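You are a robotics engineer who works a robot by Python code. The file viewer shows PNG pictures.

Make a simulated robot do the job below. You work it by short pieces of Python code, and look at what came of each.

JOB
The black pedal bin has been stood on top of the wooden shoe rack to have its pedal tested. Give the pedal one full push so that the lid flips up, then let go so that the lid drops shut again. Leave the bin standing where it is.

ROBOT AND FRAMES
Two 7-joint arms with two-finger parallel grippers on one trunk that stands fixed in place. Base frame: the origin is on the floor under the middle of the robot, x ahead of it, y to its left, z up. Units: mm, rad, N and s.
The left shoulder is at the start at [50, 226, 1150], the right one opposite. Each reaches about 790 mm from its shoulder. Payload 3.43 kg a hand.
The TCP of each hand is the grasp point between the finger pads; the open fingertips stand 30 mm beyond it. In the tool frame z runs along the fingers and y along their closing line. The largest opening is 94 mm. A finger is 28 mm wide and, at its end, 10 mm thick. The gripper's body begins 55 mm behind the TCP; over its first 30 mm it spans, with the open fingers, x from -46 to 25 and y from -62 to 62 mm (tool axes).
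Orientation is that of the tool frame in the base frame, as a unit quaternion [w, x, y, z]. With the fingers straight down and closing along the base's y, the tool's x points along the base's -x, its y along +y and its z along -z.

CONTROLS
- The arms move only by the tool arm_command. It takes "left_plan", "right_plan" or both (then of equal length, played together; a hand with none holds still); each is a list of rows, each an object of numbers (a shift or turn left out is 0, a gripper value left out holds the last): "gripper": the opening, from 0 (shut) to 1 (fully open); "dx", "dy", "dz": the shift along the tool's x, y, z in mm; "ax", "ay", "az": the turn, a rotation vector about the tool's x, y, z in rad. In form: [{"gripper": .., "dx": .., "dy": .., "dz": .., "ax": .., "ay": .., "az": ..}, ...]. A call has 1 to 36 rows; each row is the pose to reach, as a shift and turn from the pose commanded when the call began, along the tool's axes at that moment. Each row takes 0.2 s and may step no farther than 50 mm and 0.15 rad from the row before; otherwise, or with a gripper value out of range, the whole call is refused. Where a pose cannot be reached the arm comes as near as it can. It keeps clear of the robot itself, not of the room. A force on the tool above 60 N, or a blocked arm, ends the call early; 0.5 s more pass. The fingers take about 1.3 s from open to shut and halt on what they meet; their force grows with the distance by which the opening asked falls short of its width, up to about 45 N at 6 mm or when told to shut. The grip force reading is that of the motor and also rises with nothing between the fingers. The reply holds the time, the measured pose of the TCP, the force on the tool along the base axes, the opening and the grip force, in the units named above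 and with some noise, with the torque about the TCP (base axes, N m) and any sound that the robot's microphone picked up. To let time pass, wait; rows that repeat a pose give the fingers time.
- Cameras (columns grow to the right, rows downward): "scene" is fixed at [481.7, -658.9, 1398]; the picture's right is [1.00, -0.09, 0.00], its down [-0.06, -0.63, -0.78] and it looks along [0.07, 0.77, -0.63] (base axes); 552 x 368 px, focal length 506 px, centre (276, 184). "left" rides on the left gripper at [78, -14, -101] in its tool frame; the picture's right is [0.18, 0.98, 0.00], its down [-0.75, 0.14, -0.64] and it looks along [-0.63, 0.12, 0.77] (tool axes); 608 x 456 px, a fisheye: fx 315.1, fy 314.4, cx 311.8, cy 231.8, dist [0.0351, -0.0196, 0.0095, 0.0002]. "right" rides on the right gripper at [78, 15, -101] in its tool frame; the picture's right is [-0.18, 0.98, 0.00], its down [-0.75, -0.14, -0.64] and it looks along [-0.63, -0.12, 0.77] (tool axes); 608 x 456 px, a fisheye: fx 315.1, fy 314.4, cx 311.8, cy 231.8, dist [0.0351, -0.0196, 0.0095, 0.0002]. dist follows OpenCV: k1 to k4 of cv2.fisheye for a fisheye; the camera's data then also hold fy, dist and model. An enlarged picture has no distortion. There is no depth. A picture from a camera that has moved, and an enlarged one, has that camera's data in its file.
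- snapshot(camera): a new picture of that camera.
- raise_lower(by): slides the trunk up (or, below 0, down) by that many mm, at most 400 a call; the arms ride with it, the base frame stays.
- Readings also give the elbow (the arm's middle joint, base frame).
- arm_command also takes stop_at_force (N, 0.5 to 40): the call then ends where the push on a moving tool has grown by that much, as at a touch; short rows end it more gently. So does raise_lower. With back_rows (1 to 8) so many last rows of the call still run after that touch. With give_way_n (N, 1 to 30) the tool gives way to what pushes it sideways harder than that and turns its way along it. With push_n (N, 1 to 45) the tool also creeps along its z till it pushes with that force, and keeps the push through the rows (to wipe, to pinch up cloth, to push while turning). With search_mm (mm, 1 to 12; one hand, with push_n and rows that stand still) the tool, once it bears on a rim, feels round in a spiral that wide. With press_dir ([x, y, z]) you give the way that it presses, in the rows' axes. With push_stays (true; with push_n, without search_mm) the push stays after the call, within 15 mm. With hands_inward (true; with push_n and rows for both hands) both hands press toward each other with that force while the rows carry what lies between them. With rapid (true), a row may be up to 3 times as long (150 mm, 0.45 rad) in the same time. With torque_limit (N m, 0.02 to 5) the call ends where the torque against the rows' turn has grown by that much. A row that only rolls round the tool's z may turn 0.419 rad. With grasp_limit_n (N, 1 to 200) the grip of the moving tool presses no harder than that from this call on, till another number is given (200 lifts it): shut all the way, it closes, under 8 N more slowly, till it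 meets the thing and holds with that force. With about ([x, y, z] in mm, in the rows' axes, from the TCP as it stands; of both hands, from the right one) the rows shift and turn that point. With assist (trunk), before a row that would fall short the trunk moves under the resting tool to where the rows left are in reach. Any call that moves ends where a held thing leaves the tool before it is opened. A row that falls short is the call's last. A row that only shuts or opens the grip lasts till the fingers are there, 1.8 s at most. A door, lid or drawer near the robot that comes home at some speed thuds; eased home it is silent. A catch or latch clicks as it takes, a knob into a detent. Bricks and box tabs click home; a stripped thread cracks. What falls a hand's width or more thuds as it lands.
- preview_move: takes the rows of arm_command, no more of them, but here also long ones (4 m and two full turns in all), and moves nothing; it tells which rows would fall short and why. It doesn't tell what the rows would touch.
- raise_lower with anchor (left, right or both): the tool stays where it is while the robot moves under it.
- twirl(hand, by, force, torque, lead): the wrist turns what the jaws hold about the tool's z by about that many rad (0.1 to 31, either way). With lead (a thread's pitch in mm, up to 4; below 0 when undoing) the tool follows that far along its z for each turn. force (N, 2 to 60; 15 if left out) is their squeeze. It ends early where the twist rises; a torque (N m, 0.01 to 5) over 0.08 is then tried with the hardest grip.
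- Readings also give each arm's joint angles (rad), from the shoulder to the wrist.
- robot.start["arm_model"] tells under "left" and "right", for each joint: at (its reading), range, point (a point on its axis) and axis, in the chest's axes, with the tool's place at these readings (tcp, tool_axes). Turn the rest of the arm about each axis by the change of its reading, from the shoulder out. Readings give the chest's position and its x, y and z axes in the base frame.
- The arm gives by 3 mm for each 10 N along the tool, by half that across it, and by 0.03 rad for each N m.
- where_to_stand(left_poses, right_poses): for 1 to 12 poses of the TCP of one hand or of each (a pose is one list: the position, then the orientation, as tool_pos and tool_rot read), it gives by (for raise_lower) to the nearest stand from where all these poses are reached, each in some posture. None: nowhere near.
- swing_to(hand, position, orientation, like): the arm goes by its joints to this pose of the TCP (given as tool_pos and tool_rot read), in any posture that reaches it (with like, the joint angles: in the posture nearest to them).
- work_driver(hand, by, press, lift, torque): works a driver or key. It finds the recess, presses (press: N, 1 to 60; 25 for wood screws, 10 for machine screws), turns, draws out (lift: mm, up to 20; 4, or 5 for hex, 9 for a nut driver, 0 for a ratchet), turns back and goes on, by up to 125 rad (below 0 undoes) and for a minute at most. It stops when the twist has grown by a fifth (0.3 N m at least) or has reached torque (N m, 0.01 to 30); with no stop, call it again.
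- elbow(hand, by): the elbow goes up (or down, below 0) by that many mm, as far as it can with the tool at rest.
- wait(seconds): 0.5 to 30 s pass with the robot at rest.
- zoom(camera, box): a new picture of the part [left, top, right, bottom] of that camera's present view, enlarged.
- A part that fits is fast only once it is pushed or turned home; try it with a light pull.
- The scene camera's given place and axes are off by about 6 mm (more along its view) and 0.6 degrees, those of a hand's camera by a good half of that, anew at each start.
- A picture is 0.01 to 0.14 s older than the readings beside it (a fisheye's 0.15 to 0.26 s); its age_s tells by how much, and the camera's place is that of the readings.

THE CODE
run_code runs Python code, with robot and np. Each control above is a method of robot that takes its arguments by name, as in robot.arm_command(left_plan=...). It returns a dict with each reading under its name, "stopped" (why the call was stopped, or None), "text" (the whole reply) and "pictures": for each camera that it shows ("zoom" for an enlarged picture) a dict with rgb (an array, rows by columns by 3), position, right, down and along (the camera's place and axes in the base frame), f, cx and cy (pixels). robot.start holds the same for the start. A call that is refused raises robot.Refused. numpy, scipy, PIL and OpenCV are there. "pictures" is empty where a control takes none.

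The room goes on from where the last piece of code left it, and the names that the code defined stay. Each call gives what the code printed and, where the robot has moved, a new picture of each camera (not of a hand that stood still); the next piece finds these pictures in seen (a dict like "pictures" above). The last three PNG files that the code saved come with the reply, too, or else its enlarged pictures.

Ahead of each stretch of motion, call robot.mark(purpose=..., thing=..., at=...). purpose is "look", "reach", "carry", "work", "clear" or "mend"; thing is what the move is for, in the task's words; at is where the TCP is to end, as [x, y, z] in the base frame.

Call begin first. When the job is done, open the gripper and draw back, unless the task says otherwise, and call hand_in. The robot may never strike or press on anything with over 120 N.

Request:
begin()

```text
The code runs in /workdir/runs/start0.
clock: 0.0
left_tool_pos: [509.7, 74.5, 1006.4]
left_tool_rot: [0.0, 0.0, 1.0, 0.0]
left_ft_force: [0.0, -0.5, -1.0]
left_wrist_torque: [0.02, -0.02, 0.0]
left_finger_gap: 94.2
left_finger_force: 0.1
left_joint angles: [1.534, 0.349, -1.363, 1.379, -1.642, 1.756, -2.121]
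left_elbow: [341.8, 312.1, 1143.3]
right_tool_pos: [378.7, -285.0, 1089.0]
right_tool_rot: [0.0, 0.0, 1.0, 0.0]
right_ft_force: [-0.1, -0.1, 0.0]
right_wrist_torque: [-0.02, -0.02, 0.02]
right_finger_gap: 93.8
right_finger_force: 0.1
right_joint angles: [-0.323, 2.335, 0.428, 1.998, 2.239, -1.29, 0.625]
right_elbow: [134.4, -439.0, 1350.9]
trunk travel left (down, up): [-177.0, 90.0]
chest position: [0.5, 0.4, 1150.5]
chest axes: [[1.0, 0.0, 0.0], [0.0, 1.0, 0.0], [0.0, 0.0, 1.0]]
at 0 s; pictures: scene, right, left
```

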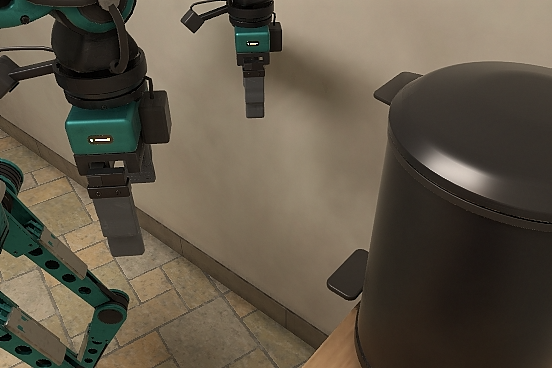

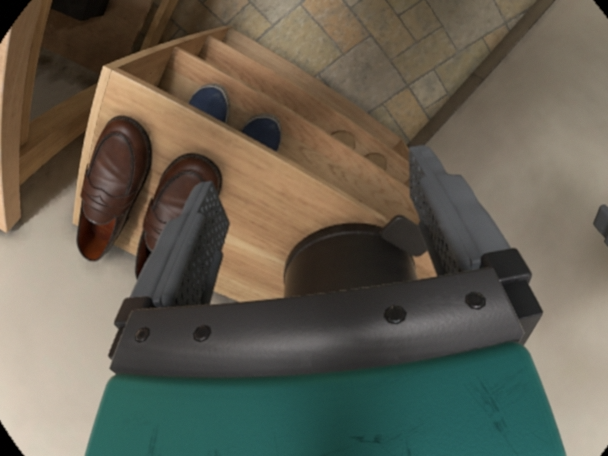

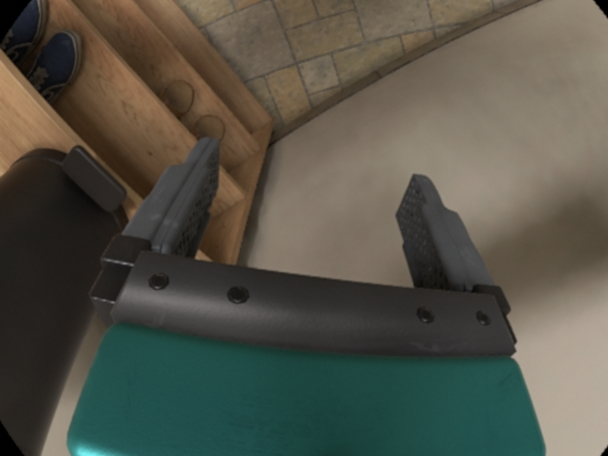

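```python
from PIL import Image
import cv2
S=robot.start
print(S.keys())
for k,p in S['pictures'].items():
    print(k,{a:(np.round(b,3).tolist() if a!='rgb' and not isinstance(b,str) else (b if isinstance(b,str) else b.shape)) for a,b in p.items()})
print(S['arm_model'])
for k in ['scene','left','right']:
    im=Image.fromarray(S['pictures'][k]['rgb']); im.resize((im.width*2,im.height*2),Image.LANCZOS).save(k+'0.png')
```

```text
dict_keys(['stopped', 'text', 'clock', 'left_tool_pos', 'left_tool_rot', 'left_ft_force', 'left_wrist_torque', 'left_finger_gap', 'left_finger_force', 'left_joint angles', 'left_elbow', 'right_tool_pos', 'right_tool_rot', 'right_ft_force', 'right_wrist_torque', 'right_finger_gap', 'right_finger_force', 'right_joint angles', 'right_elbow', 'trunk travel left (down, up)', 'chest position', 'chest axes', 'pictures', 'arm_model'])
scene {'position': [481.7, -658.9, 1398.0], 'right': [0.996, -0.089, 0.0], 'down': [-0.056, -0.629, -0.775], 'along': [0.069, 0.772, -0.632], 'f': 505.5, 'cx': 276.0, 'cy': 184.0, 'age_s': 0.106, 'rgb': (368, 552, 3)}
right {'position': [299.4, -271.4, 1190.3], 'right': [0.185, 0.983, 0.0], 'down': [0.753, -0.142, 0.643], 'along': [0.632, -0.119, -0.766], 'f': 315.1, 'cx': 311.8, 'cy': 231.8, 'fy': 314.4, 'dist': [0.035, -0.02, 0.01, 0.0], 'model': 'fisheye', 'age_s': 0.2, 'rgb': (456, 608, 3)}
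left {'position': [433.5, 60.7, 1107.2], 'right': [-0.184, 0.983, -0.0], 'down': [0.754, 0.141, 0.642], 'along': [0.631, 0.118, -0.767], 'f': 315.1, 'cx': 311.8, 'cy': 231.8, 'fy': 314.4, 'dist': [0.035, -0.02, 0.01, 0.0], 'model': 'fisheye', 'age_s': 0.246, 'rgb': (456, 608, 3)}
{'left': {'at': [1.5338, 0.34872, -1.3631, 1.37951, -1.64288, 1.75545, -2.1211], 'range': [[-1.15192, 2.96706], [-0.40143, 2.56563], [-2.56563, 2.56563], [0.03491, 2.51327], [-2.86234, 2.86234], [-2.00713, 2.00713], [-3.00197, 3.00197]], 'point': [[50.0, 161.2, 0.0], [50.0, 225.6, 0.0], [135.6, 256.8, -3.2], [342.2, 311.0, -6.7], [407.7, 242.4, 9.2], [510.4, 74.9, 45.9], [510.4, 74.9, -9.1]], 'axis': [[0.0, -1.0, 0.0], [0.037, 0.0, 0.9993], [-0.9392, -0.3417, 0.0348], [0.0342, -0.1938, -0.9804], [-0.5141, 0.8379, -0.1836], [0.8524, 0.523, -0.0001], [0.0001, 0.0001, 1.0]], 'slides': [False, False, False, False, False, False, False], 'tcp': [510.4, 74.9, -144.1], 'tool_axes': [[-1.0, 0.0, 0.0001], [0.0, 1.0, -0.0001], [-0.0001, -0.0001, -1.0]]}, 'right': {'at': [-0.32376, 2.33525, 0.4283, 1.99858, 2.23856, -1.29032, 0.6243], 'range': [[-1.15192, 2.96706], [-0.40143, 2.56563], [-2.56563, 2.56563], [0.03491, 2.51327], [-2.86234, 2.86234], [-2.00713, 2.00713], [-3.00197, 3.00197]], 'point': [[50.0, -161.2, 0.0], [50.0, -225.6, 0.0], [70.1, -291.4, 59.8], [136.0, -439.1, 199.2], [221.4, -397.1, 185.1], [377.4, -285.0, 129.7], [377.4, -285.0, 74.7]], 'axis': [[0.0, -1.0, 0.0], [-0.9481, 0.0, 0.3181], [0.2202, -0.7218, 0.6562], [-0.1849, 0.6296, 0.7546], [0.7801, 0.561, -0.2769], [0.5838, -0.8119, -0.0001], [-0.0001, 0.0, -1.0]], 'slides': [False, False, False, False, False, False, False], 'tcp': [377.3, -285.0, -60.3], 'tool_axes': [[-1.0, 0.0008, 0.0001], [0.0008, 1.0, 0.0], [-0.0001, 0.0, -1.0]]}}
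at 0 s; pictures: scene0.png, left0.png, right0.png
```

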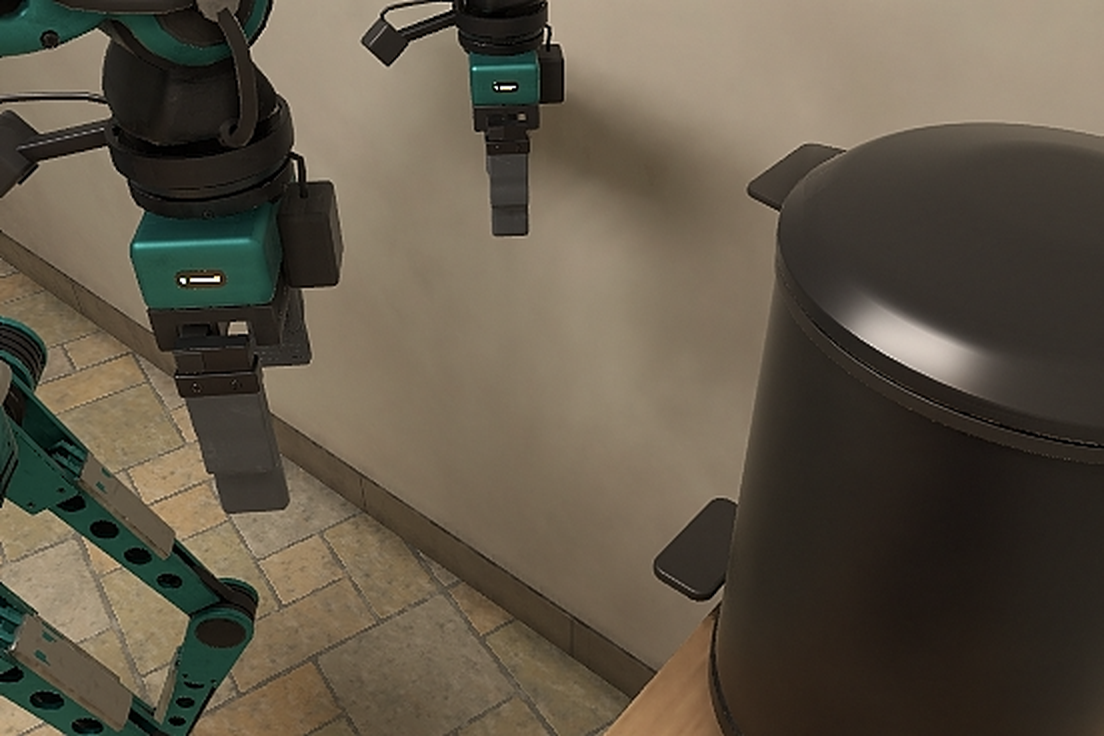

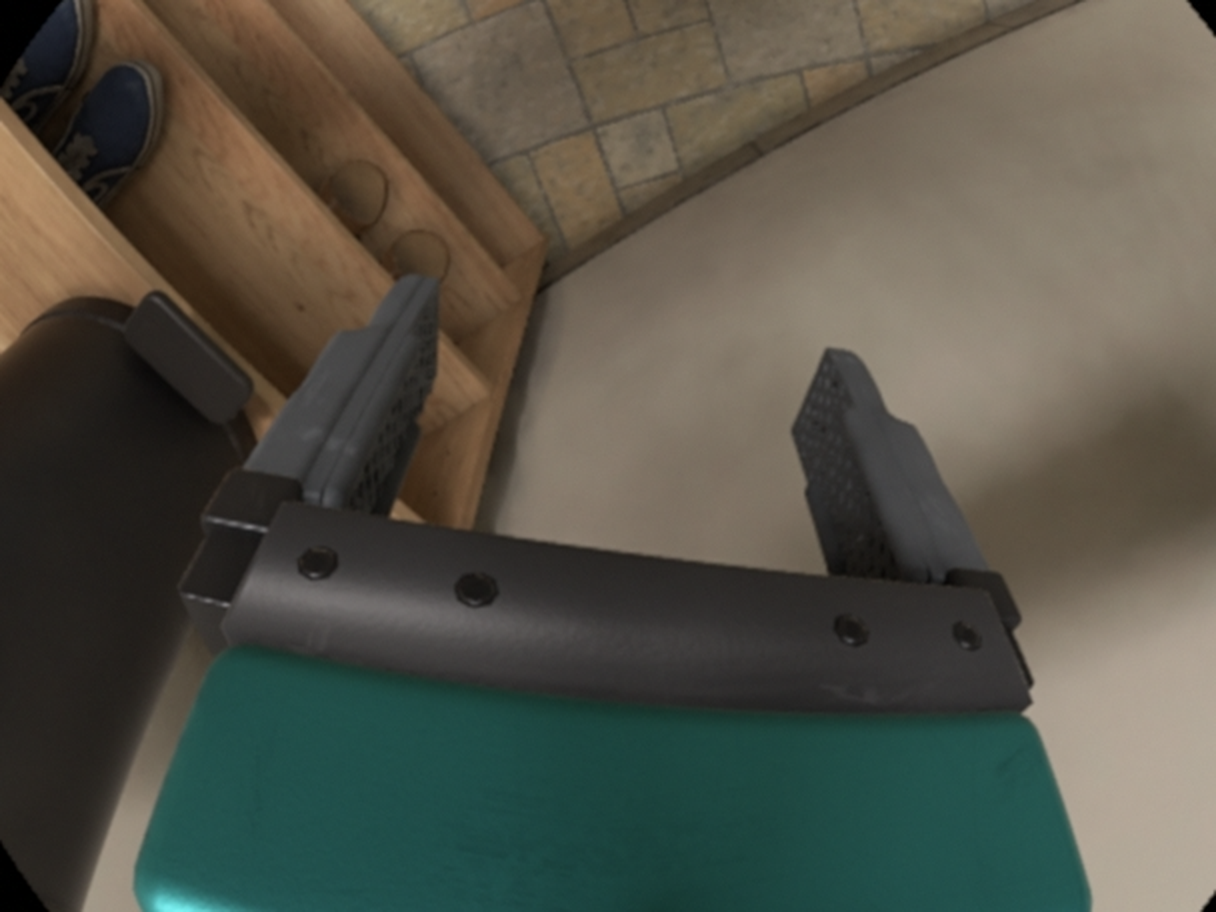

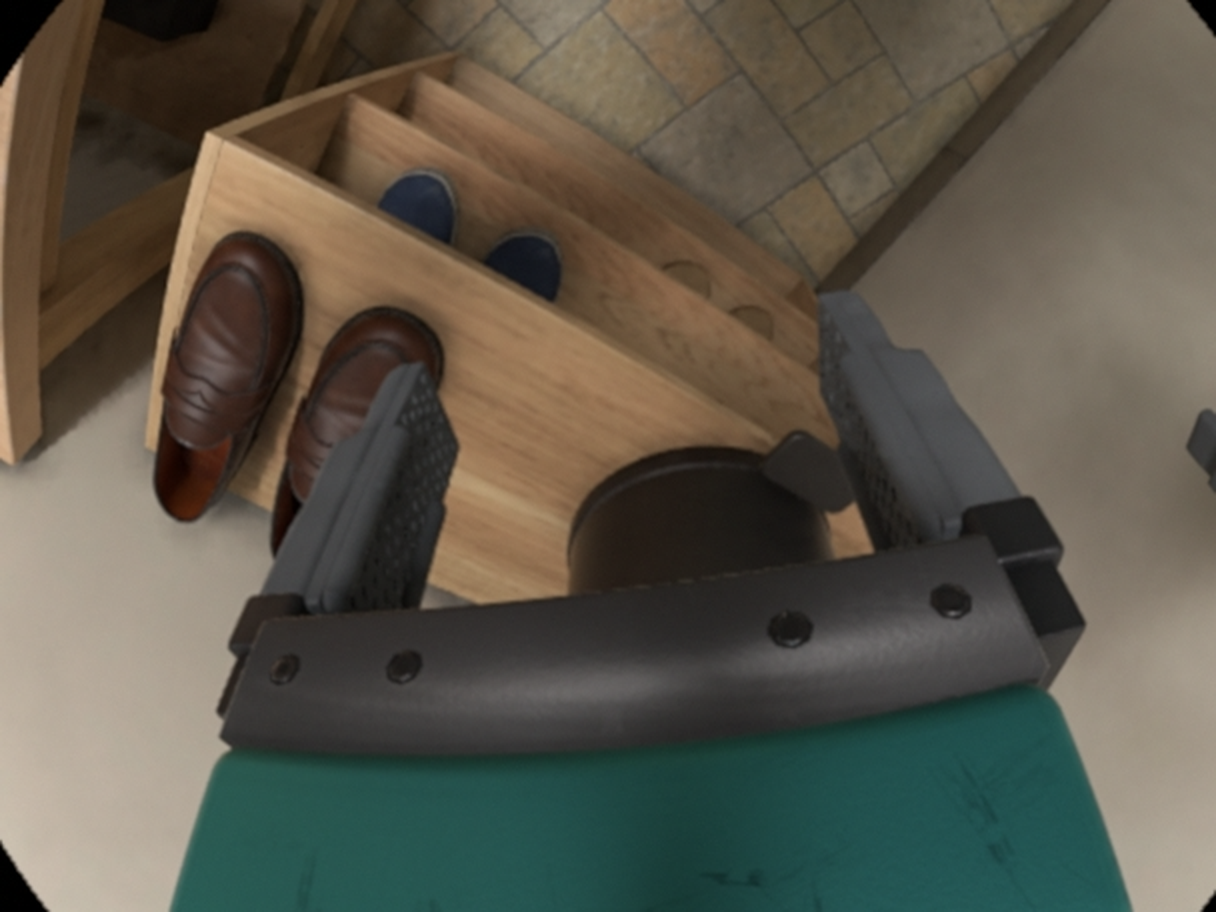

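```python
Z={}
for cam,box in [('scene',[300,230,400,320]),('left',[40,125,160,235]),('right',[360,195,450,275])]:
    r=robot.zoom(camera=cam,box=box)
    p=r['pictures']['zoom']; Z[cam]=p
    print(cam,{a:(np.round(b,4).tolist() if a!='rgb' and not isinstance(b,str) else (b if isinstance(b,str) else b.shape)) for a,b in p.items()})
    im=np.clip(255*(p['rgb']/255.)**0.7,0,255).astype(np.uint8)
    Image.fromarray(im).save('z_'+cam+'.png')
```

```text
scene {'position': [481.7, -658.9, 1398.0], 'right': [0.996, -0.0888, 0.0], 'down': [-0.0561, -0.6294, -0.775], 'along': [0.0689, 0.772, -0.6319], 'f': 2067.1, 'cx': -26.6, 'cy': -188.1, 'age_s': 0.106, 'rgb': (368, 552, 3)}
left {'position': [433.5, 60.7, 1107.2], 'right': [-0.1835, 0.983, -0.0001], 'down': [0.7537, 0.1408, 0.6419], 'along': [0.6311, 0.1177, -0.7668], 'f': 903.0, 'cx': 1075.8, 'cy': 509.6, 'age_s': 0.246, 'rgb': (608, 608, 3)}
right {'position': [299.4, -271.4, 1190.3], 'right': [0.1854, 0.9827, 0.0004], 'down': [0.7528, -0.1423, 0.6427], 'along': [0.6316, -0.1189, -0.7661], 'f': 1933.1, 'cx': -298.2, 'cy': 282.7, 'age_s': 0.2, 'rgb': (608, 608, 3)}
at 0 s; pictures: z_scene.png, z_left.png, z_right.png
```

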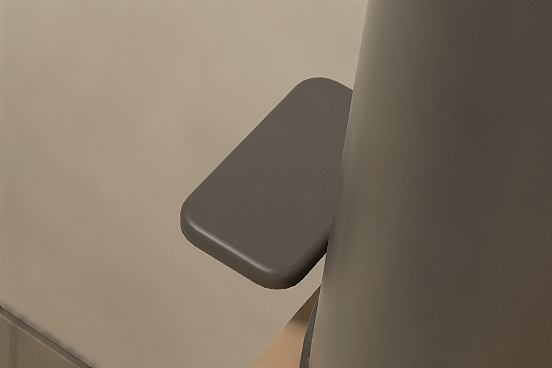

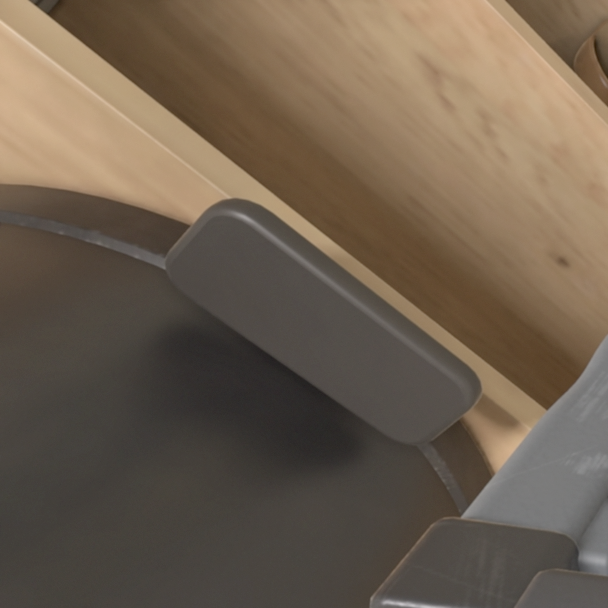

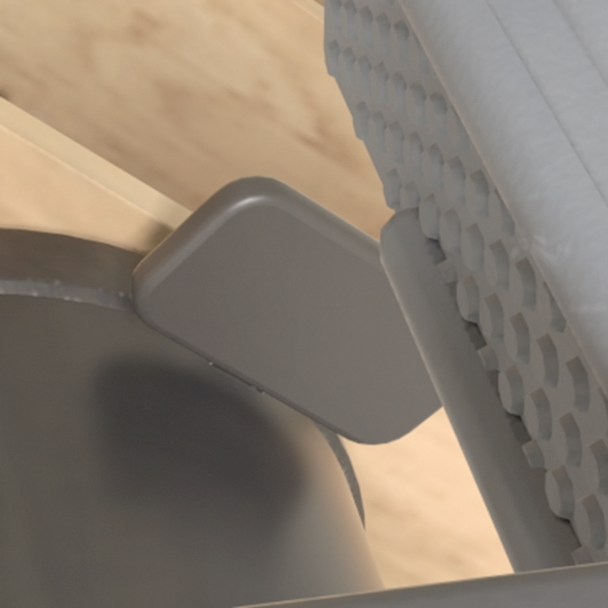

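```python
def ray(p,u,v):
    if p.get('model')=='fisheye':
        K=np.array([[p['f'],0,p['cx']],[0,p['fy'],p['cy']],[0,0,1]])
        x,y=cv2.fisheye.undistortPoints(np.array([[[u,v]]],float),K,np.array(p['dist']))[0,0]
    else:
        x=(u-p['cx'])/p['f']; y=(v-p['cy'])/p['f']
    d=np.array(p['right'])*x+np.array(p['down'])*y+np.array(p['along'])
    return np.array(p['position'],float),d/np.linalg.norm(d)
def proj(p,X):
    X=np.atleast_2d(X)-np.array(p['position'])
    c=np.stack([X@np.array(p['right']),X@np.array(p['down']),X@np.array(p['along'])],1)
    if p.get('model')=='fisheye':
        r=np.hypot(c[:,0],c[:,1]); th=np.arctan2(r,c[:,2]); k=p['dist']
        td=th*(1+k[0]*th**2+k[1]*th**4+k[2]*th**6+k[3]*th**8)
        return np.stack([p['cx']+p['f']*td*c[:,0]/r,p['cy']+p['fy']*td*c[:,1]/r],1)
    return np.stack([p['cx']+p['f']*c[:,0]/c[:,2],p['cy']+p['f']*c[:,1]/c[:,2]],1)
def tri(obs):
    A=np.zeros((3,3));b=np.zeros(3);R=[ray(*o) for o in obs]
    for o,d in R:
        M=np.eye(3)-np.outer(d,d);A+=M;b+=M@o
    X=np.linalg.solve(A,b)
    return X,[round(float(np.linalg.norm(np.cross(X-o,d))),1) for o,d in R]
def onz(p,u,v,z):
    o,d=ray(p,u,v); return o+d*(z-o[2])/d[2]
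np.set_printoptions(precision=1,suppress=True)
s,l,r_=Z['scene'],Z['left'],Z['right']
print('nf',tri([(s,176,212),(l,228,200),(r_,250,185)]))
print('nb',tri([(s,281,283),(l,160,268),(r_,130,308)]))
print('ff',tri([(s,311,70),(l,486,392)]))
print('fb',tri([(l,412,452),(r_,372,455)]))
Z2={}
for nm,cam,box in [('a','scene',[360,50,552,178]),('b','scene',[280,240,472,368]),('c','right',[260,190,440,310])]:
    r=robot.zoom(camera=cam,box=box)
    p=r['pictures']['zoom']; Z2[nm]=p
    im=np.clip(255*(p['rgb']/255.)**0.7,0,255).astype(np.uint8)
    Image.fromarray(im).save('z2_'+nm+'.png')
```

```text
nf (array([ 595.3, -190.3,  821.7]), [3.4, 4.1, 4.6])
nb (array([ 626.4, -222.4,  821.9]), [1.7, 5.0, 4.3])
ff (array([ 657. , -122.6,  820.3]), [2.7, 2.7])
fb (array([ 695.5, -161.7,  817.6]), [3.5, 3.5])
at 0 s; pictures: z2_a.png, z2_b.png, z2_c.png
```

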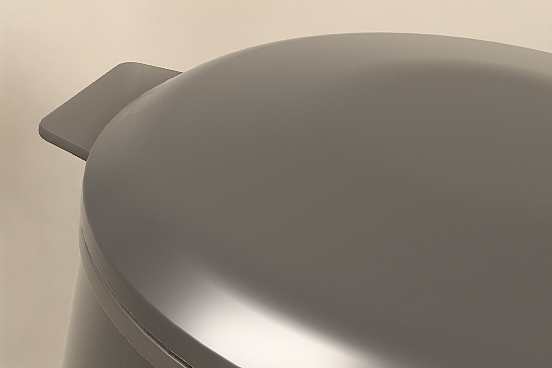

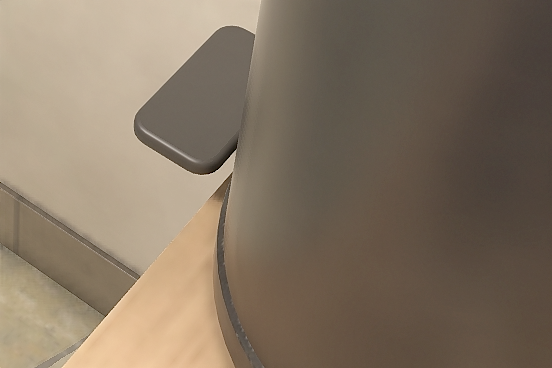

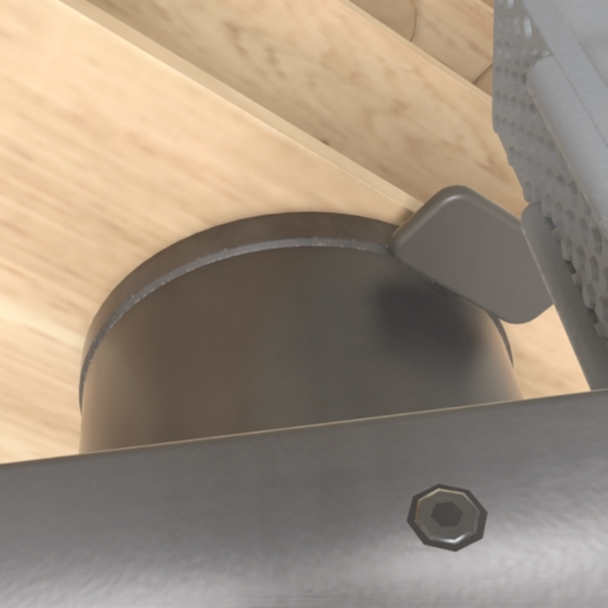

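```python
from scipy.optimize import least_squares
P=S['pictures']
# wall/floor line
for (u,v) in [(180,253),(286,328),(315,349),(140,226)]:
    print('scene floor',onz(P['scene'],u,v,0))
for (u,v) in [(275,132),(378,71),(490,13)]:
    print('left floor',onz(P['left'],u,v,0))
for (u,v) in [(410,141),(472,72),(536,2)]:
    print('right floor',onz(P['right'],u,v,0))
# base ring top fit
ring=[(Z2['c'],[(84,372),(100,335),(130,302),(170,276),(220,254),(270,244),(320,242),(370,247),(503,335)]),
      (l,[(3,216),(50,226),(100,240),(160,260),(430,452),(450,480),(465,510)]),
      (Z2['b'],[(228,190),(222,225),(222,270),(230,310),(245,345),(256,365)])]
def res(q):
    out=[]
    for p,pts in ring:
        for u,v in pts:
            X=onz(p,u,v,q[2]); out.append(np.hypot(X[0]-q[0],X[1]-q[1])-q[3])
    return np.array(out)
f=least_squares(res,[750,-270,800,120]);print(f.x,f.fun)
q=f.x
# rack front edge
for z in [760,770,780,790]:
    print(z,'scene',onz(Z2['b'],62,368,z),onz(Z2['b'],230,175,z),'left',onz(l,32,0,z),onz(l,545,410,z),'right',onz(Z2['c'],85,0,z),onz(Z2['c'],420,203,z))
# lid rim
a=Z2['a']
for z in [1080,1100,1120,1140,1160,1180]:
    pts=[onz(P['scene'],u,v,z) for u,v in [(388,120),(395,147),(420,175),(460,200),(500,214),(550,223)]]
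    print(z,[round(np.hypot(*(X[:2]-q[:2]))) for X in pts],'tab',onz(a,36,126,z),onz(a,124,60,z))
```

```text
scene floor [239.3 673.3   0. ]
scene floor [600.8 310.    0. ]
scene floor [683.  225.4   0. ]
scene floor [ 72.7 834.1   0. ]
left floor [892.6   6.9   0. ]
left floor [593.4 321.7   0. ]
left floor [259.4 654.9   0. ]
right floor [871.7  36.1   0. ]
right floor [595.5 309.1   0. ]
right floor [299.1 611.7   0. ]
[ 751.3 -280.   801.9  123.8] [ 1.8  0.8 -0.7 -2.4 -2.7 -4.  -5.1 -5.4 -4.1  4.9  4.4  4.1  4.7  1.7
  1.2  0.   2.1  0.5 -0.  -0.1 -0.8 -1. ]
760 scene [ 550.7 -283.1  760. ] [ 655.9 -177.7  760. ] left [ 562. -277.  760.] [ 705.4 -136.5  760. ] right [ 503.2 -349.7  760. ] [ 653.4 -199.6  760. ]
770 scene [ 549.6 -288.9  770. ] [ 653.1 -185.2  770. ] left [ 558.3 -267.3  770. ] [ 697.5 -130.8  770. ] right [ 498.4 -347.9  770. ] [ 645.2 -201.2  770. ]
780 scene [ 548.5 -294.8  780. ] [ 650.4 -192.8  780. ] left [ 554.6 -257.5  780. ] [ 689.7 -125.1  780. ] right [ 493.7 -346.   780. ] [ 636.9 -202.9  780. ]
790 scene [ 547.5 -300.7  790. ] [ 647.7 -200.3  790. ] left [ 550.9 -247.8  790. ] [ 681.9 -119.4  790. ] right [ 489.  -344.2  790. ] [ 628.7 -204.6  790. ]
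1080 [149, 117, 88, 68, 62, 69] tab [ 655.  -100.2 1080. ] [ 711.9  -41.3 1080. ]
1100 [135, 115, 100, 91, 87, 88] tab [ 644.1 -135.4 1100. ] [ 697.4  -80.1 1100. ]
1120 [127, 121, 117, 115, 112, 111] tab [ 633.2 -170.5 1120. ] [ 683. -119. 1120.]
1140 [128, 133, 137, 139, 138, 134] tab [ 622.3 -205.7 1140. ] [ 668.5 -157.8 1140. ]
1160 [138, 151, 159, 164, 163, 159] tab [ 611.4 -240.8 1160. ] [ 654.  -196.6 1160. ]
1180 [153, 171, 183, 189, 188, 184] tab [ 600.5 -275.9 1180. ] [ 639.5 -235.5 1180. ]
at 0 s; pictures: none, as the robot has not moved
```

```python
from scipy.spatial.transform import Rotation as Rot, Slerp
def q2R(q): return Rot.from_quat([q[1],q[2],q[3],q[0]]).as_matrix()
def R2q(R):
    x,y,z,w=Rot.from_matrix(R).as_quat(); return [float(w),float(x),float(y),float(z)]
n=np.array([-0.715,0.70,0]);n/=np.linalg.norm(n); up=np.array([0,0,1.]); t=np.cross(n,up)
B=np.array([751.,-280,0])
def toolR(a,nn=n):
    z=-nn*np.sin(a)-up*np.cos(a); x=nn*np.cos(a)-up*np.sin(a); return np.stack([x,np.cross(z,x),z],1)
def row(p0,R0,p,R,g=None):
    d=R0.T@(p-p0); w=Rot.from_matrix(R0.T@R).as_rotvec()
    o=dict(dx=float(d[0]),dy=float(d[1]),dz=float(d[2]),ax=float(w[0]),ay=float(w[1]),az=float(w[2]))
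    if g is not None:o['gripper']=float(g)
    return o
p0=np.array(S['left_tool_pos']);R0=q2R(S['left_tool_rot'])
for deg in [30,35,40,45]:
    R1=toolR(np.radians(deg)); C=B+158*n+820*up
    T=C-R1@np.array([14,0,30.])
    print(deg,T)
    print(robot.where_to_stand(left_poses=[list(map(float,T+up*h))+R2q(R1) for h in (30,0,-45)])['text'])
    print(robot.preview_move(left_plan=[row(p0,R0,T+up*h,R1) for h in (30,0,-20,-45)])['text'])
```

```text
30 [ 636.  -167.5  853. ]
by: None
left hand would fall short: row 1, 2, 3, 4 (row 1: joint 7 at its end (1 is at the shoulder); short by 49.0 mm and 0.157 rad; no clear posture reaches the last pose from here; with assist the robot looks for a place from which the rows are in reach)
35 [ 634.  -165.5  852.6]
by: None
left hand would fall short: row 1, 2, 3, 4 (row 1: joint 7 at its end (1 is at the shoulder); short by 30.0 mm and 0.105 rad; the last pose is in reach with the trunk moved by -150.0 mm; with assist the robot looks for a place from which the rows are in reach)
40 [ 632.  -163.5  852. ]
by: None
left hand would fall short: row 1, 2, 3, 4 (row 1: joint 7 at its end (1 is at the shoulder); short by 13.0 mm and 0.052 rad; the last pose is in reach with the trunk moved by -50.0 mm; with assist the robot looks for a place from which the rows are in reach)
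45 [ 630.  -161.6  851.1]
by: None
left hand would fall short: row 2, 3, 4 (row 2: joint 7 at its end (1 is at the shoulder); short by 8.0 mm and 0.0 rad; the last pose is in reach with the trunk moved by -50.0 mm; with assist the robot looks for a place from which the rows are in reach)
at 0 s; pictures: scene
```

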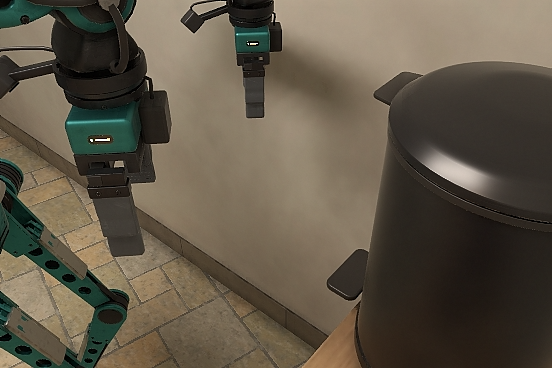

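```python
def fk(side,qj,chest):
    M=S['arm_model'][side]; R=np.eye(3); p=np.zeros(3); pts=[]
    for i in range(7):
        a=np.array(M['axis'][i]);a/=np.linalg.norm(a);c=np.array(M['point'][i])
        pts.append(R@c+p+chest)
        Ri=Rot.from_rotvec(a*(qj[i]-M['at'][i])).as_matrix()
        p=p+R@(c-Ri@c);R=R@Ri
    return R@np.array(M['tcp'])+p+chest,R@np.array(M['tool_axes']).T,pts
def ik(side,T,R1,chest,q0):
    M=S['arm_model'][side];rg=np.array(M['range'])
    def res(qj):
        p,R,_=fk(side,qj,chest)
        return np.r_[p-T,300*Rot.from_matrix(R.T@R1).as_rotvec(),1.0*(qj-q0)]
    f=least_squares(res,q0,bounds=(rg[:,0],rg[:,1]));return f.x,np.linalg.norm(f.fun[:6])
def head(d): return np.array([-np.cos(np.radians(d)),np.sin(np.radians(d)),0])
C=B+158*n+820*up
for side,yaws in [('left',[15,25,35]),('right',[0,15,30])]:
  for yaw in yaws:
    for deg in [35,45]:
        R1=toolR(np.radians(deg),head(yaw));T=C-R1@np.array([14,0,30.])
        ws=robot.where_to_stand(**{side+'_poses':[list(map(float,T+up*h))+R2q(R1) for h in (30,0,-45)]})['text']
        print(side,yaw,deg,ws)
        for dz in [0,-100]:
            qj,e=ik(side,T-45*up,R1,np.array([0,0,1150.+dz]),np.array(S[side+'_joint angles']))
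            print('   ',dz,[round(x,2) for x in qj.tolist()],round(e,1))
```

```text
left 15 35 by: None
    0 [1.19, -0.4, -1.57, 0.41, -2.3, 0.79, -2.33] 33.9
    -100 [1.39, -0.4, -1.57, 0.48, -2.13, 0.96, -2.36] 15.8
left 15 45 by: None
    0 [1.13, -0.4, -1.57, 0.44, -2.59, 0.7, -2.12] 17.0
    -100 [1.38, -0.37, -1.72, 0.6, -2.27, 0.86, -2.11] 0.0
left 25 35 by: None
    0 [1.19, -0.4, -1.57, 0.36, -2.15, 0.71, -2.61] 27.1
    -100 [1.39, -0.4, -1.57, 0.43, -1.99, 0.88, -2.62] 8.2
left 25 45 by: None
    0 [1.14, -0.4, -1.58, 0.37, -2.39, 0.57, -2.43] 7.5
    -100 [1.37, -0.28, -1.66, 0.7, -2.23, 0.78, -2.31] 0.0
left 35 35 by: None
    0 [1.2, -0.4, -1.57, 0.31, -1.94, 0.66, -2.94] 24.0
    -100 [1.4, -0.4, -1.57, 0.36, -1.82, 0.84, -2.93] 4.5
left 35 45 by: None
    0 [1.15, -0.4, -1.58, 0.29, -2.04, 0.47, -2.88] 3.2
    -100 [1.35, -0.22, -1.6, 0.72, -2.11, 0.71, -2.6] 0.0
right 0 35 by: -100.0
    0 [-1.15, 2.57, 0.55, 1.71, 0.97, -0.44, 1.58] 118.1
    -100 [-1.15, 2.57, 0.74, 1.64, 1.21, -0.61, 1.31] 59.8
right 0 45 by: -100.0
    0 [-1.15, 2.57, 0.51, 1.77, 0.53, -0.49, 1.98] 117.6
    -100 [-1.15, 2.57, 0.7, 1.72, 0.81, -0.6, 1.68] 54.2
right 15 35 by: -100.0
    0 [-1.15, 2.57, 0.59, 1.73, 1.0, -0.59, 1.77] 131.5
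    -100 [-1.15, 2.57, 0.78, 1.67, 1.17, -0.77, 1.56] 76.6
right 15 45 by: -100.0
    0 [-1.15, 2.57, 0.56, 1.79, 0.69, -0.65, 2.03] 134.7
    -100 [-1.15, 2.57, 0.75, 1.75, 0.87, -0.8, 1.82] 76.1
right 30 35 by: -100.0
    0 [-1.15, 2.57, 0.63, 1.74, 1.07, -0.73, 1.93] 147.9
    -100 [-1.15, 2.57, 0.82, 1.68, 1.19, -0.92, 1.77] 96.6
right 30 45 by: -100.0
    0 [-1.15, 2.57, 0.61, 1.8, 0.83, -0.8, 2.11] 155.3
    -100 [-1.15, 2.57, 0.8, 1.76, 0.96, -0.97, 1.95] 101.3
at 0 s; pictures: scene
```

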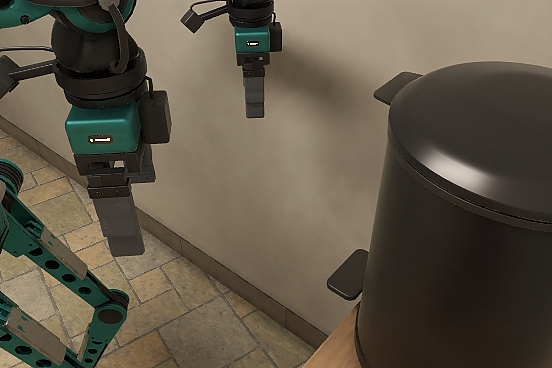

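```python
for yaw in [35,44]:
    for deg in [45,50,55]:
        R1=toolR(np.radians(deg),head(yaw));T=C-R1@np.array([14,0,30.])
        ws=robot.where_to_stand(left_poses=[list(map(float,T+up*h))+R2q(R1) for h in (30,0,-45)])['text']
        print(yaw,deg,T,ws,'|',robot.preview_move(left_plan=[row(p0,R0,T+up*h,R1) for h in (30,0,-20,-45)])['text'])
        for dz in [0,-100,-140]:
            qj,e=ik('left',T-45*up,R1,np.array([0,0,1150.+dz]),np.array(S['left_joint angles']))
            print('   ',dz,[round(x,2) for x in qj.tolist()],round(e,1),fk('left',qj,np.array([0,0,1150.+dz]))[2][3::2])
```

```text
35 45 [ 628.8 -163.   851.1] by: None | left hand would fall short: row 4 (row 4: joint 2 at its end (1 is at the shoulder); short by 7.0 mm and 0.0 rad; the last pose is in reach with the trunk moved by -50.0 mm; with assist the robot looks for a place from which the rows are in reach)
    0 [1.15, -0.4, -1.58, 0.29, -2.04, 0.47, -2.88] 3.2 [array([ 298.2,   88.4, 1039. ]), array([516.2, -83.9, 941.1])]
    -100 [1.35, -0.22, -1.6, 0.72, -2.11, 0.71, -2.6] 0.0 [array([335.1, 139.9, 986.2]), array([518.7, -85.9, 940.5])]
    -140 [1.42, -0.19, -1.56, 0.79, -2.08, 0.78, -2.59] 0.0 [array([341. , 147.7, 965.4]), array([518.7, -85.9, 940.5])]
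35 50 [ 626.6 -161.4  850. ] by: -100.0 | every row is in reach
    0 [1.15, -0.33, -1.72, 0.43, -2.17, 0.38, -2.59] 0.0 [array([ 306. ,  109. , 1033.5]), array([507.4, -78. , 927.1])]
    -100 [1.33, -0.16, -1.62, 0.84, -2.27, 0.65, -2.44] 0.0 [array([338. , 157.6, 978.2]), array([507.4, -78. , 927.1])]
    -140 [1.39, -0.13, -1.58, 0.9, -2.23, 0.72, -2.45] 0.0 [array([343.8, 165.2, 957.4]), array([507.4, -78. , 927.1])]
35 55 [ 624.5 -160.   848.7] by: -100.0 | every row is in reach
    0 [1.12, -0.26, -1.69, 0.55, -2.52, 0.34, -2.31] 0.0 [array([ 308.1,  127.3, 1021.9]), array([497. , -70.7, 912.7])]
    -100 [1.29, -0.11, -1.6, 0.92, -2.47, 0.6, -2.3] 0.0 [array([337.5, 171.2, 965.8]), array([497. , -70.7, 912.6])]
    -140 [1.36, -0.09, -1.57, 0.99, -2.41, 0.67, -2.32] 0.0 [array([344. , 178.8, 945.9]), array([497. , -70.7, 912.6])]
44 45 [ 630.  -161.6  851.1] by: None | left hand would fall short: row 2, 3, 4 (row 2: joint 7 at its end (1 is at the shoulder); short by 3.0 mm and 0.0 rad; the last pose is in reach with the trunk moved by -50.0 mm; with assist the robot looks for a place from which the rows are in reach)
    0 [1.25, -0.31, -1.95, 0.46, -1.57, 0.38, -3.0] 12.6 [array([ 317.4,  116.3, 1053.9]), array([520.4, -65.9, 942.4])]
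    -100 [1.33, -0.2, -1.52, 0.69, -1.94, 0.67, -2.94] 0.0 [array([335.6, 146.6, 980.1]), array([533.3, -68.3, 940.5])]
    -140 [1.39, -0.17, -1.49, 0.76, -1.94, 0.75, -2.91] 0.0 [array([341.7, 154.8, 958.8]), array([533.3, -68.3, 940.5])]
44 50 [ 628.  -159.8  850. ] by: -100.0 | left hand would fall short: row 4 (row 4: joint 7 at its end (1 is at the shoulder); short by 14.0 mm and 0.0 rad; another posture of the arm reaches the last pose; with assist the robot looks for a place from which the rows are in reach)
    0 [1.23, -0.29, -1.97, 0.47, -1.58, 0.27, -3.0] 5.0 [array([ 316.9,  121.3, 1047. ]), array([518.3, -57.9, 928.1])]
    -100 [1.31, -0.13, -1.55, 0.81, -2.05, 0.58, -2.81] 0.0 [array([338.6, 166.2, 973. ]), array([523.3, -58.7, 927.1])]
    -140 [1.37, -0.1, -1.51, 0.88, -2.04, 0.66, -2.79] 0.0 [array([344.3, 174.1, 951.3]), array([523.3, -58.7, 927.1])]
44 55 [ 626.2 -158.   848.7] by: -100.0 | every row is in reach
    0 [1.13, -0.25, -1.7, 0.49, -1.89, 0.24, -3.0] 0.1 [array([ 311.2,  132.1, 1024.6]), array([514.2, -49.9, 912.7])]
    -100 [1.29, -0.08, -1.58, 0.89, -2.2, 0.49, -2.66] 0.0 [array([339. , 181.1, 965.1]), array([514.2, -49.9, 912.6])]
    -140 [1.35, -0.05, -1.53, 0.96, -2.17, 0.57, -2.66] 0.0 [array([344.8, 189.3, 943. ]), array([514.2, -49.9, 912.6])]
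at 0 s; pictures: scene
```

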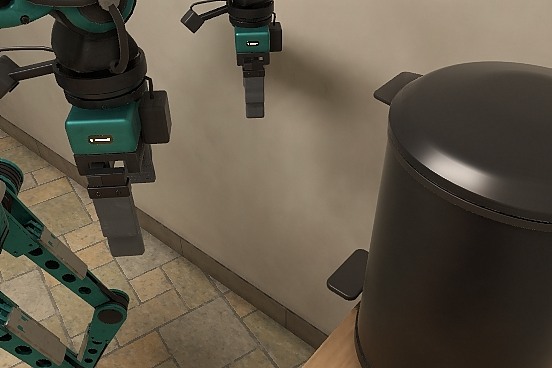

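```python
R1=toolR(np.radians(50),head(36));T=C-R1@np.array([14,0,30.]);H=T+25*up
robot.mark(purpose="reach",thing="pedal of the black pedal bin",at=[float(x) for x in H])
r=robot.raise_lower(by=-100);print(r['text'])
p0=np.array(r['left_tool_pos']);R0=q2R(r['left_tool_rot'])
N=12;sl=Slerp([0,1],Rot.from_matrix([R0,R1]));rows=[]
for i in range(1,N+1):
    u=i/N;s_=u*u*(3-2*u)
    rows.append(row(p0,R0,p0+(H-p0)*s_+up*12*np.sin(np.pi*s_),sl(s_).as_matrix(),max(0,1-i/8)))
pv=robot.preview_move(left_plan=rows)['text'];print(pv)
if 'every row is in reach' in pv and not r['stopped']:
    r=robot.arm_command(left_plan=rows);print(r['text']);print(H,R2q(R1))
```

```text
clock: 1.8
left_tool_pos: [510.2, 75.2, 907.0]
left_tool_rot: [0.0, 0.0, 1.0, 0.0]
left_ft_force: [0.1, -0.1, 0.2]
left_wrist_torque: [0.0, 0.0, -0.01]
left_finger_gap: 94.2
left_finger_force: 0.1
left_joint angles: [1.538, 0.349, -1.365, 1.381, -1.641, 1.756, -2.121]
left_elbow: [342.3, 310.4, 1044.8]
right_tool_pos: [376.8, -285.0, 990.1]
right_tool_rot: [0.0, 0.0, 1.0, 0.0]
right_ft_force: [0.3, -0.2, -0.6]
right_wrist_torque: [0.01, -0.01, 0.0]
right_finger_gap: 93.8
right_finger_force: 0.1
right_joint angles: [-0.321, 2.337, 0.428, 1.997, 2.241, -1.292, 0.621]
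right_elbow: [134.6, -439.1, 1248.5]
trunk travel left (down, up): [-77.0, 190.0]
chest position: [-0.6, 1.0, 1049.4]
chest axes: [[1.0, 0.0, 0.0001], [0.0, 1.0, 0.0], [-0.0001, 0.0, 1.0]]
every row is in reach
clock: 4.7
left_tool_pos: [626.7, -161.4, 874.6]
left_tool_rot: [0.403, 0.279, 0.862, -0.128]
left_ft_force: [-0.1, 0.2, 0.0]
left_wrist_torque: [-0.01, 0.0, -0.02]
left_finger_gap: 0.0
left_finger_force: 33.4
left_joint angles: [1.421, -0.122, -1.508, 0.932, -2.21, 0.777, -2.513]
left_elbow: [348.0, 169.0, 1004.5]
right_tool_pos: [376.8, -285.1, 989.8]
right_tool_rot: [0.0, 0.0, 1.0, 0.0]
right_ft_force: [-0.7, 1.0, -1.3]
right_wrist_torque: [0.0, -0.02, -0.01]
right_finger_gap: 93.8
right_finger_force: 0.0
right_joint angles: [-0.323, 2.337, 0.428, 1.997, 2.241, -1.29, 0.623]
right_elbow: [134.6, -439.1, 1248.5]
left joints allow a turn about the tool's z of: [0.524, -5.934]
trunk travel left (down, up): [-77.0, 190.0]
chest position: [-0.6, 1.0, 1049.4]
chest axes: [[1.0, 0.0, 0.0], [0.0, 1.0, 0.0], [0.0, 0.0, 1.0]]
[ 626.8 -161.2  875. ] [0.40193385173382296, 0.2800645083286755, 0.8619499266302462, -0.13059622501107576]
at 5 s; pictures: scene, right, left
```

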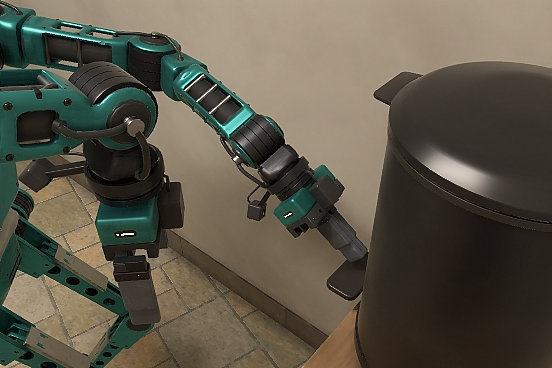

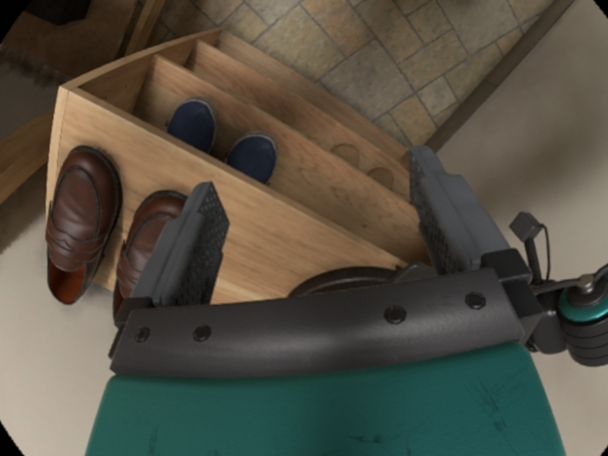

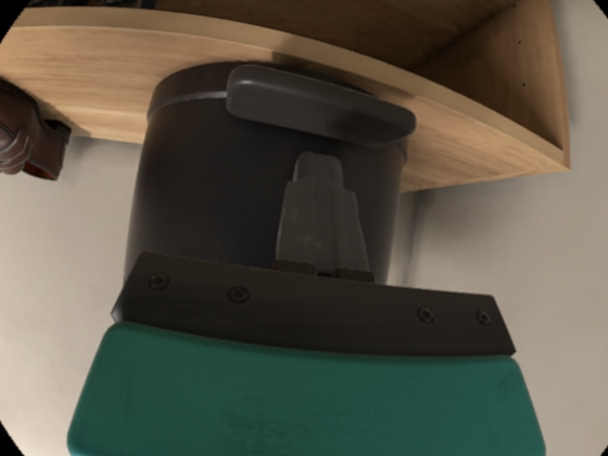

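```python
pl=np.array(r['left_tool_pos']);Rl=q2R(r['left_tool_rot']);last=r
Z3={}
tips=[pl+Rl@np.array([x,y,30.]) for x in (14,-14) for y in (-10,10)]
for nm,cam,box in [('s','scene',[300,220,400,310]),('l','left',[200,30,440,200])]:
    p=robot.zoom(camera=cam,box=box)['pictures']['zoom']; Z3[nm]=p
    im=np.ascontiguousarray(np.clip(255*(p['rgb']/255.)**0.6,0,255).astype(np.uint8))
    for u,v in proj(p,np.array(tips)): cv2.circle(im,(int(u),int(v)),2,(255,0,0),-1)
    for u,v in proj(p,np.array([C,[595.3,-190.3,821.7],[626.4,-222.4,821.9],[657,-122.6,820.3],[695.5,-161.7,817.6]])): cv2.circle(im,(int(u),int(v)),2,(0,255,0),-1)
    Image.fromarray(im).save('z3_'+nm+'.png')
```

```text
at 5 s; pictures: z3_s.png, z3_l.png
```

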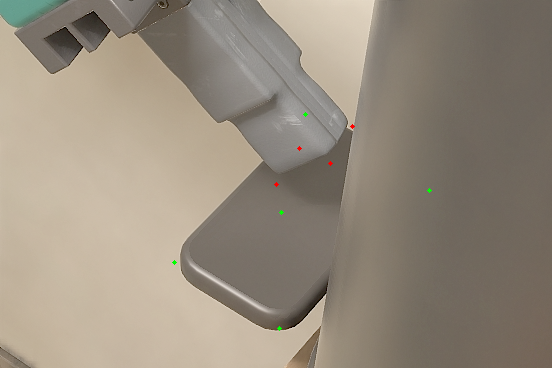

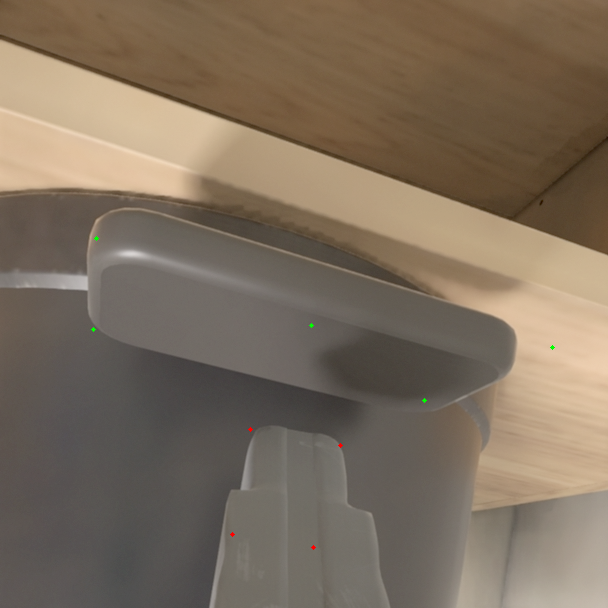

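```python
E=H-55*up
robot.mark(purpose="work",thing="pedal of the black pedal bin",at=[float(x) for x in E])
rows=[row(H,R1,H-up*d,R1) for d in np.arange(5,55.1,5)]
r=robot.arm_command(left_plan=rows,stop_at_force=22);print(r['stopped']);print(r['text'])
def look():
    for nm,cam,box in [('s','scene',[280,220,430,368]),('l','left',[130,0,470,220])]:
        p=robot.zoom(camera=cam,box=box)['pictures']['zoom']; Z3[nm]=p
        im=np.ascontiguousarray(np.clip(255*(p['rgb']/255.)**0.6,0,255).astype(np.uint8))
        Image.fromarray(im).save('z3_'+nm+'.png')
look()
```

```text
None
clock: 7.4
left_tool_pos: [627.0, -163.0, 824.9]
left_tool_rot: [0.408, 0.28, 0.859, -0.133]
left_ft_force: [0.7, -0.7, 10.3]
left_wrist_torque: [-0.13, -0.12, 0.04]
left_finger_gap: 0.0
left_finger_force: 33.4
left_joint angles: [1.339, -0.141, -1.555, 0.874, -2.278, 0.675, -2.482]
left_elbow: [339.6, 164.7, 979.4]
right_tool_pos: [376.8, -284.8, 990.1]
right_tool_rot: [0.0, 0.0, 1.0, 0.0]
right_ft_force: [-0.4, -0.1, 0.2]
right_wrist_torque: [-0.02, 0.05, -0.02]
right_finger_gap: 93.8
right_finger_force: 0.1
right_joint angles: [-0.323, 2.337, 0.428, 1.997, 2.241, -1.29, 0.623]
right_elbow: [134.6, -439.1, 1248.5]
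left joints allow a turn about the tool's z of: [0.698, -5.934]
trunk travel left (down, up): [-77.0, 190.0]
chest position: [-1.0, -0.0, 1048.8]
chest axes: [[1.0, 0.0, 0.001], [0.0, 1.0, -0.0002], [-0.001, 0.0002, 1.0]]
heard: click
at 7 s; pictures: scene, left, z3_s.png, z3_l.png
```

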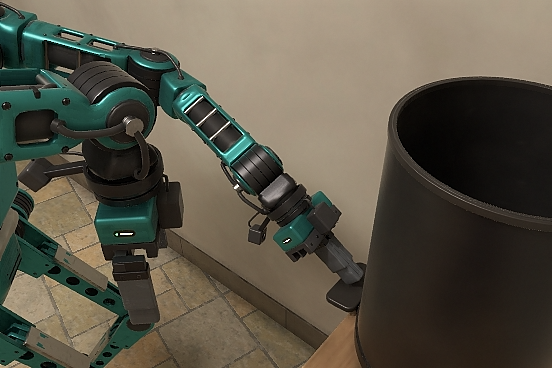

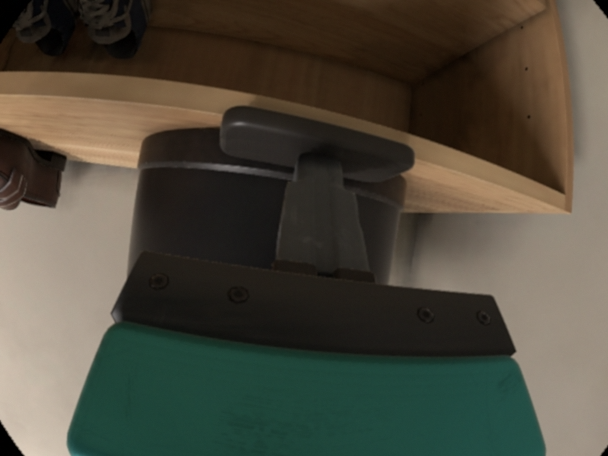

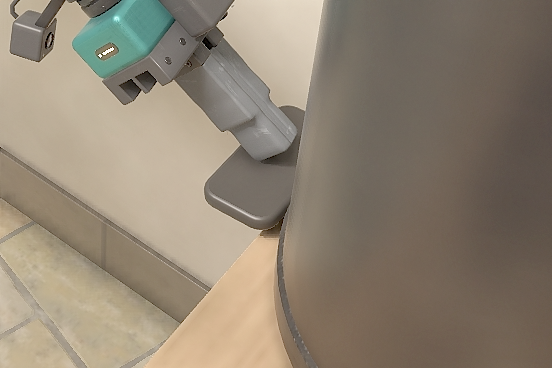

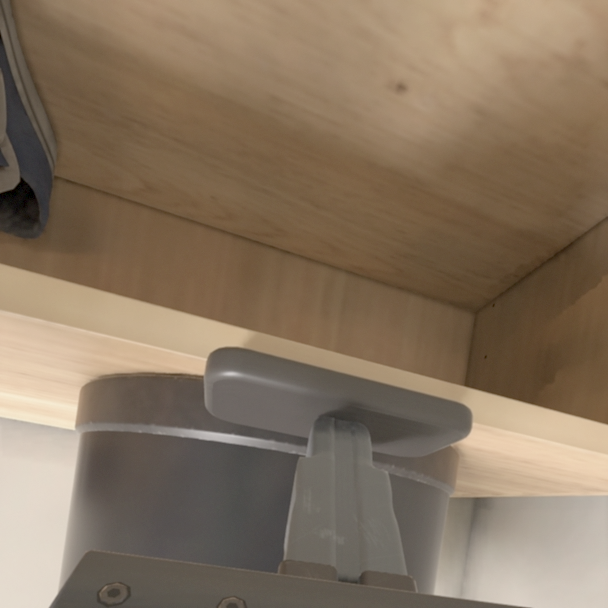

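```python
before={k:dict(v) for k,v in Z3.items()}; sc_open=seen['scene']['rgb'].copy()
E2=E-8*up
robot.mark(purpose="work",thing="pedal of the black pedal bin",at=[float(x) for x in E2])
rows=[row(E,R1,E-up*d,R1) for d in (2,4,6,8)]
r=robot.arm_command(left_plan=rows,stop_at_force=7);print(r['stopped']);print(r['text'])
look()
```

```text
stopped in row 4 (left hand): the force on the tool changed by as much as was asked; the commanded pose now lies on the row's line, as far along as the tool got
clock: 8.8
left_tool_pos: [627.3, -163.1, 825.0]
left_tool_rot: [0.409, 0.281, 0.858, -0.131]
left_ft_force: [0.8, 0.2, 3.0]
left_wrist_torque: [-0.05, -0.06, -0.01]
left_finger_gap: 0.0
left_finger_force: 33.4
left_joint angles: [1.342, -0.14, -1.56, 0.878, -2.278, 0.674, -2.48]
left_elbow: [342.1, 164.2, 979.0]
right_tool_pos: [377.4, -285.7, 989.0]
right_tool_rot: [0.0, 0.0, 1.0, 0.0]
right_ft_force: [0.5, 0.2, -0.4]
right_wrist_torque: [0.01, -0.01, 0.05]
right_finger_gap: 93.8
right_finger_force: 0.0
right_joint angles: [-0.321, 2.337, 0.428, 1.997, 2.241, -1.292, 0.621]
right_elbow: [134.6, -439.1, 1248.5]
left joints allow a turn about the tool's z of: [0.698, -5.934]
trunk travel left (down, up): [-77.0, 190.0]
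chest position: [0.0, -0.1, 1048.9]
chest axes: [[1.0, 0.0, 0.0002], [0.0, 1.0, -0.0001], [-0.0002, 0.0001, 1.0]]
stopped in row 4 (left hand): the force on the tool changed by as much as was asked; the commanded pose now lies on the row's line, as far along as the tool got
at 9 s; pictures: scene, z3_s.png, z3_l.png
```

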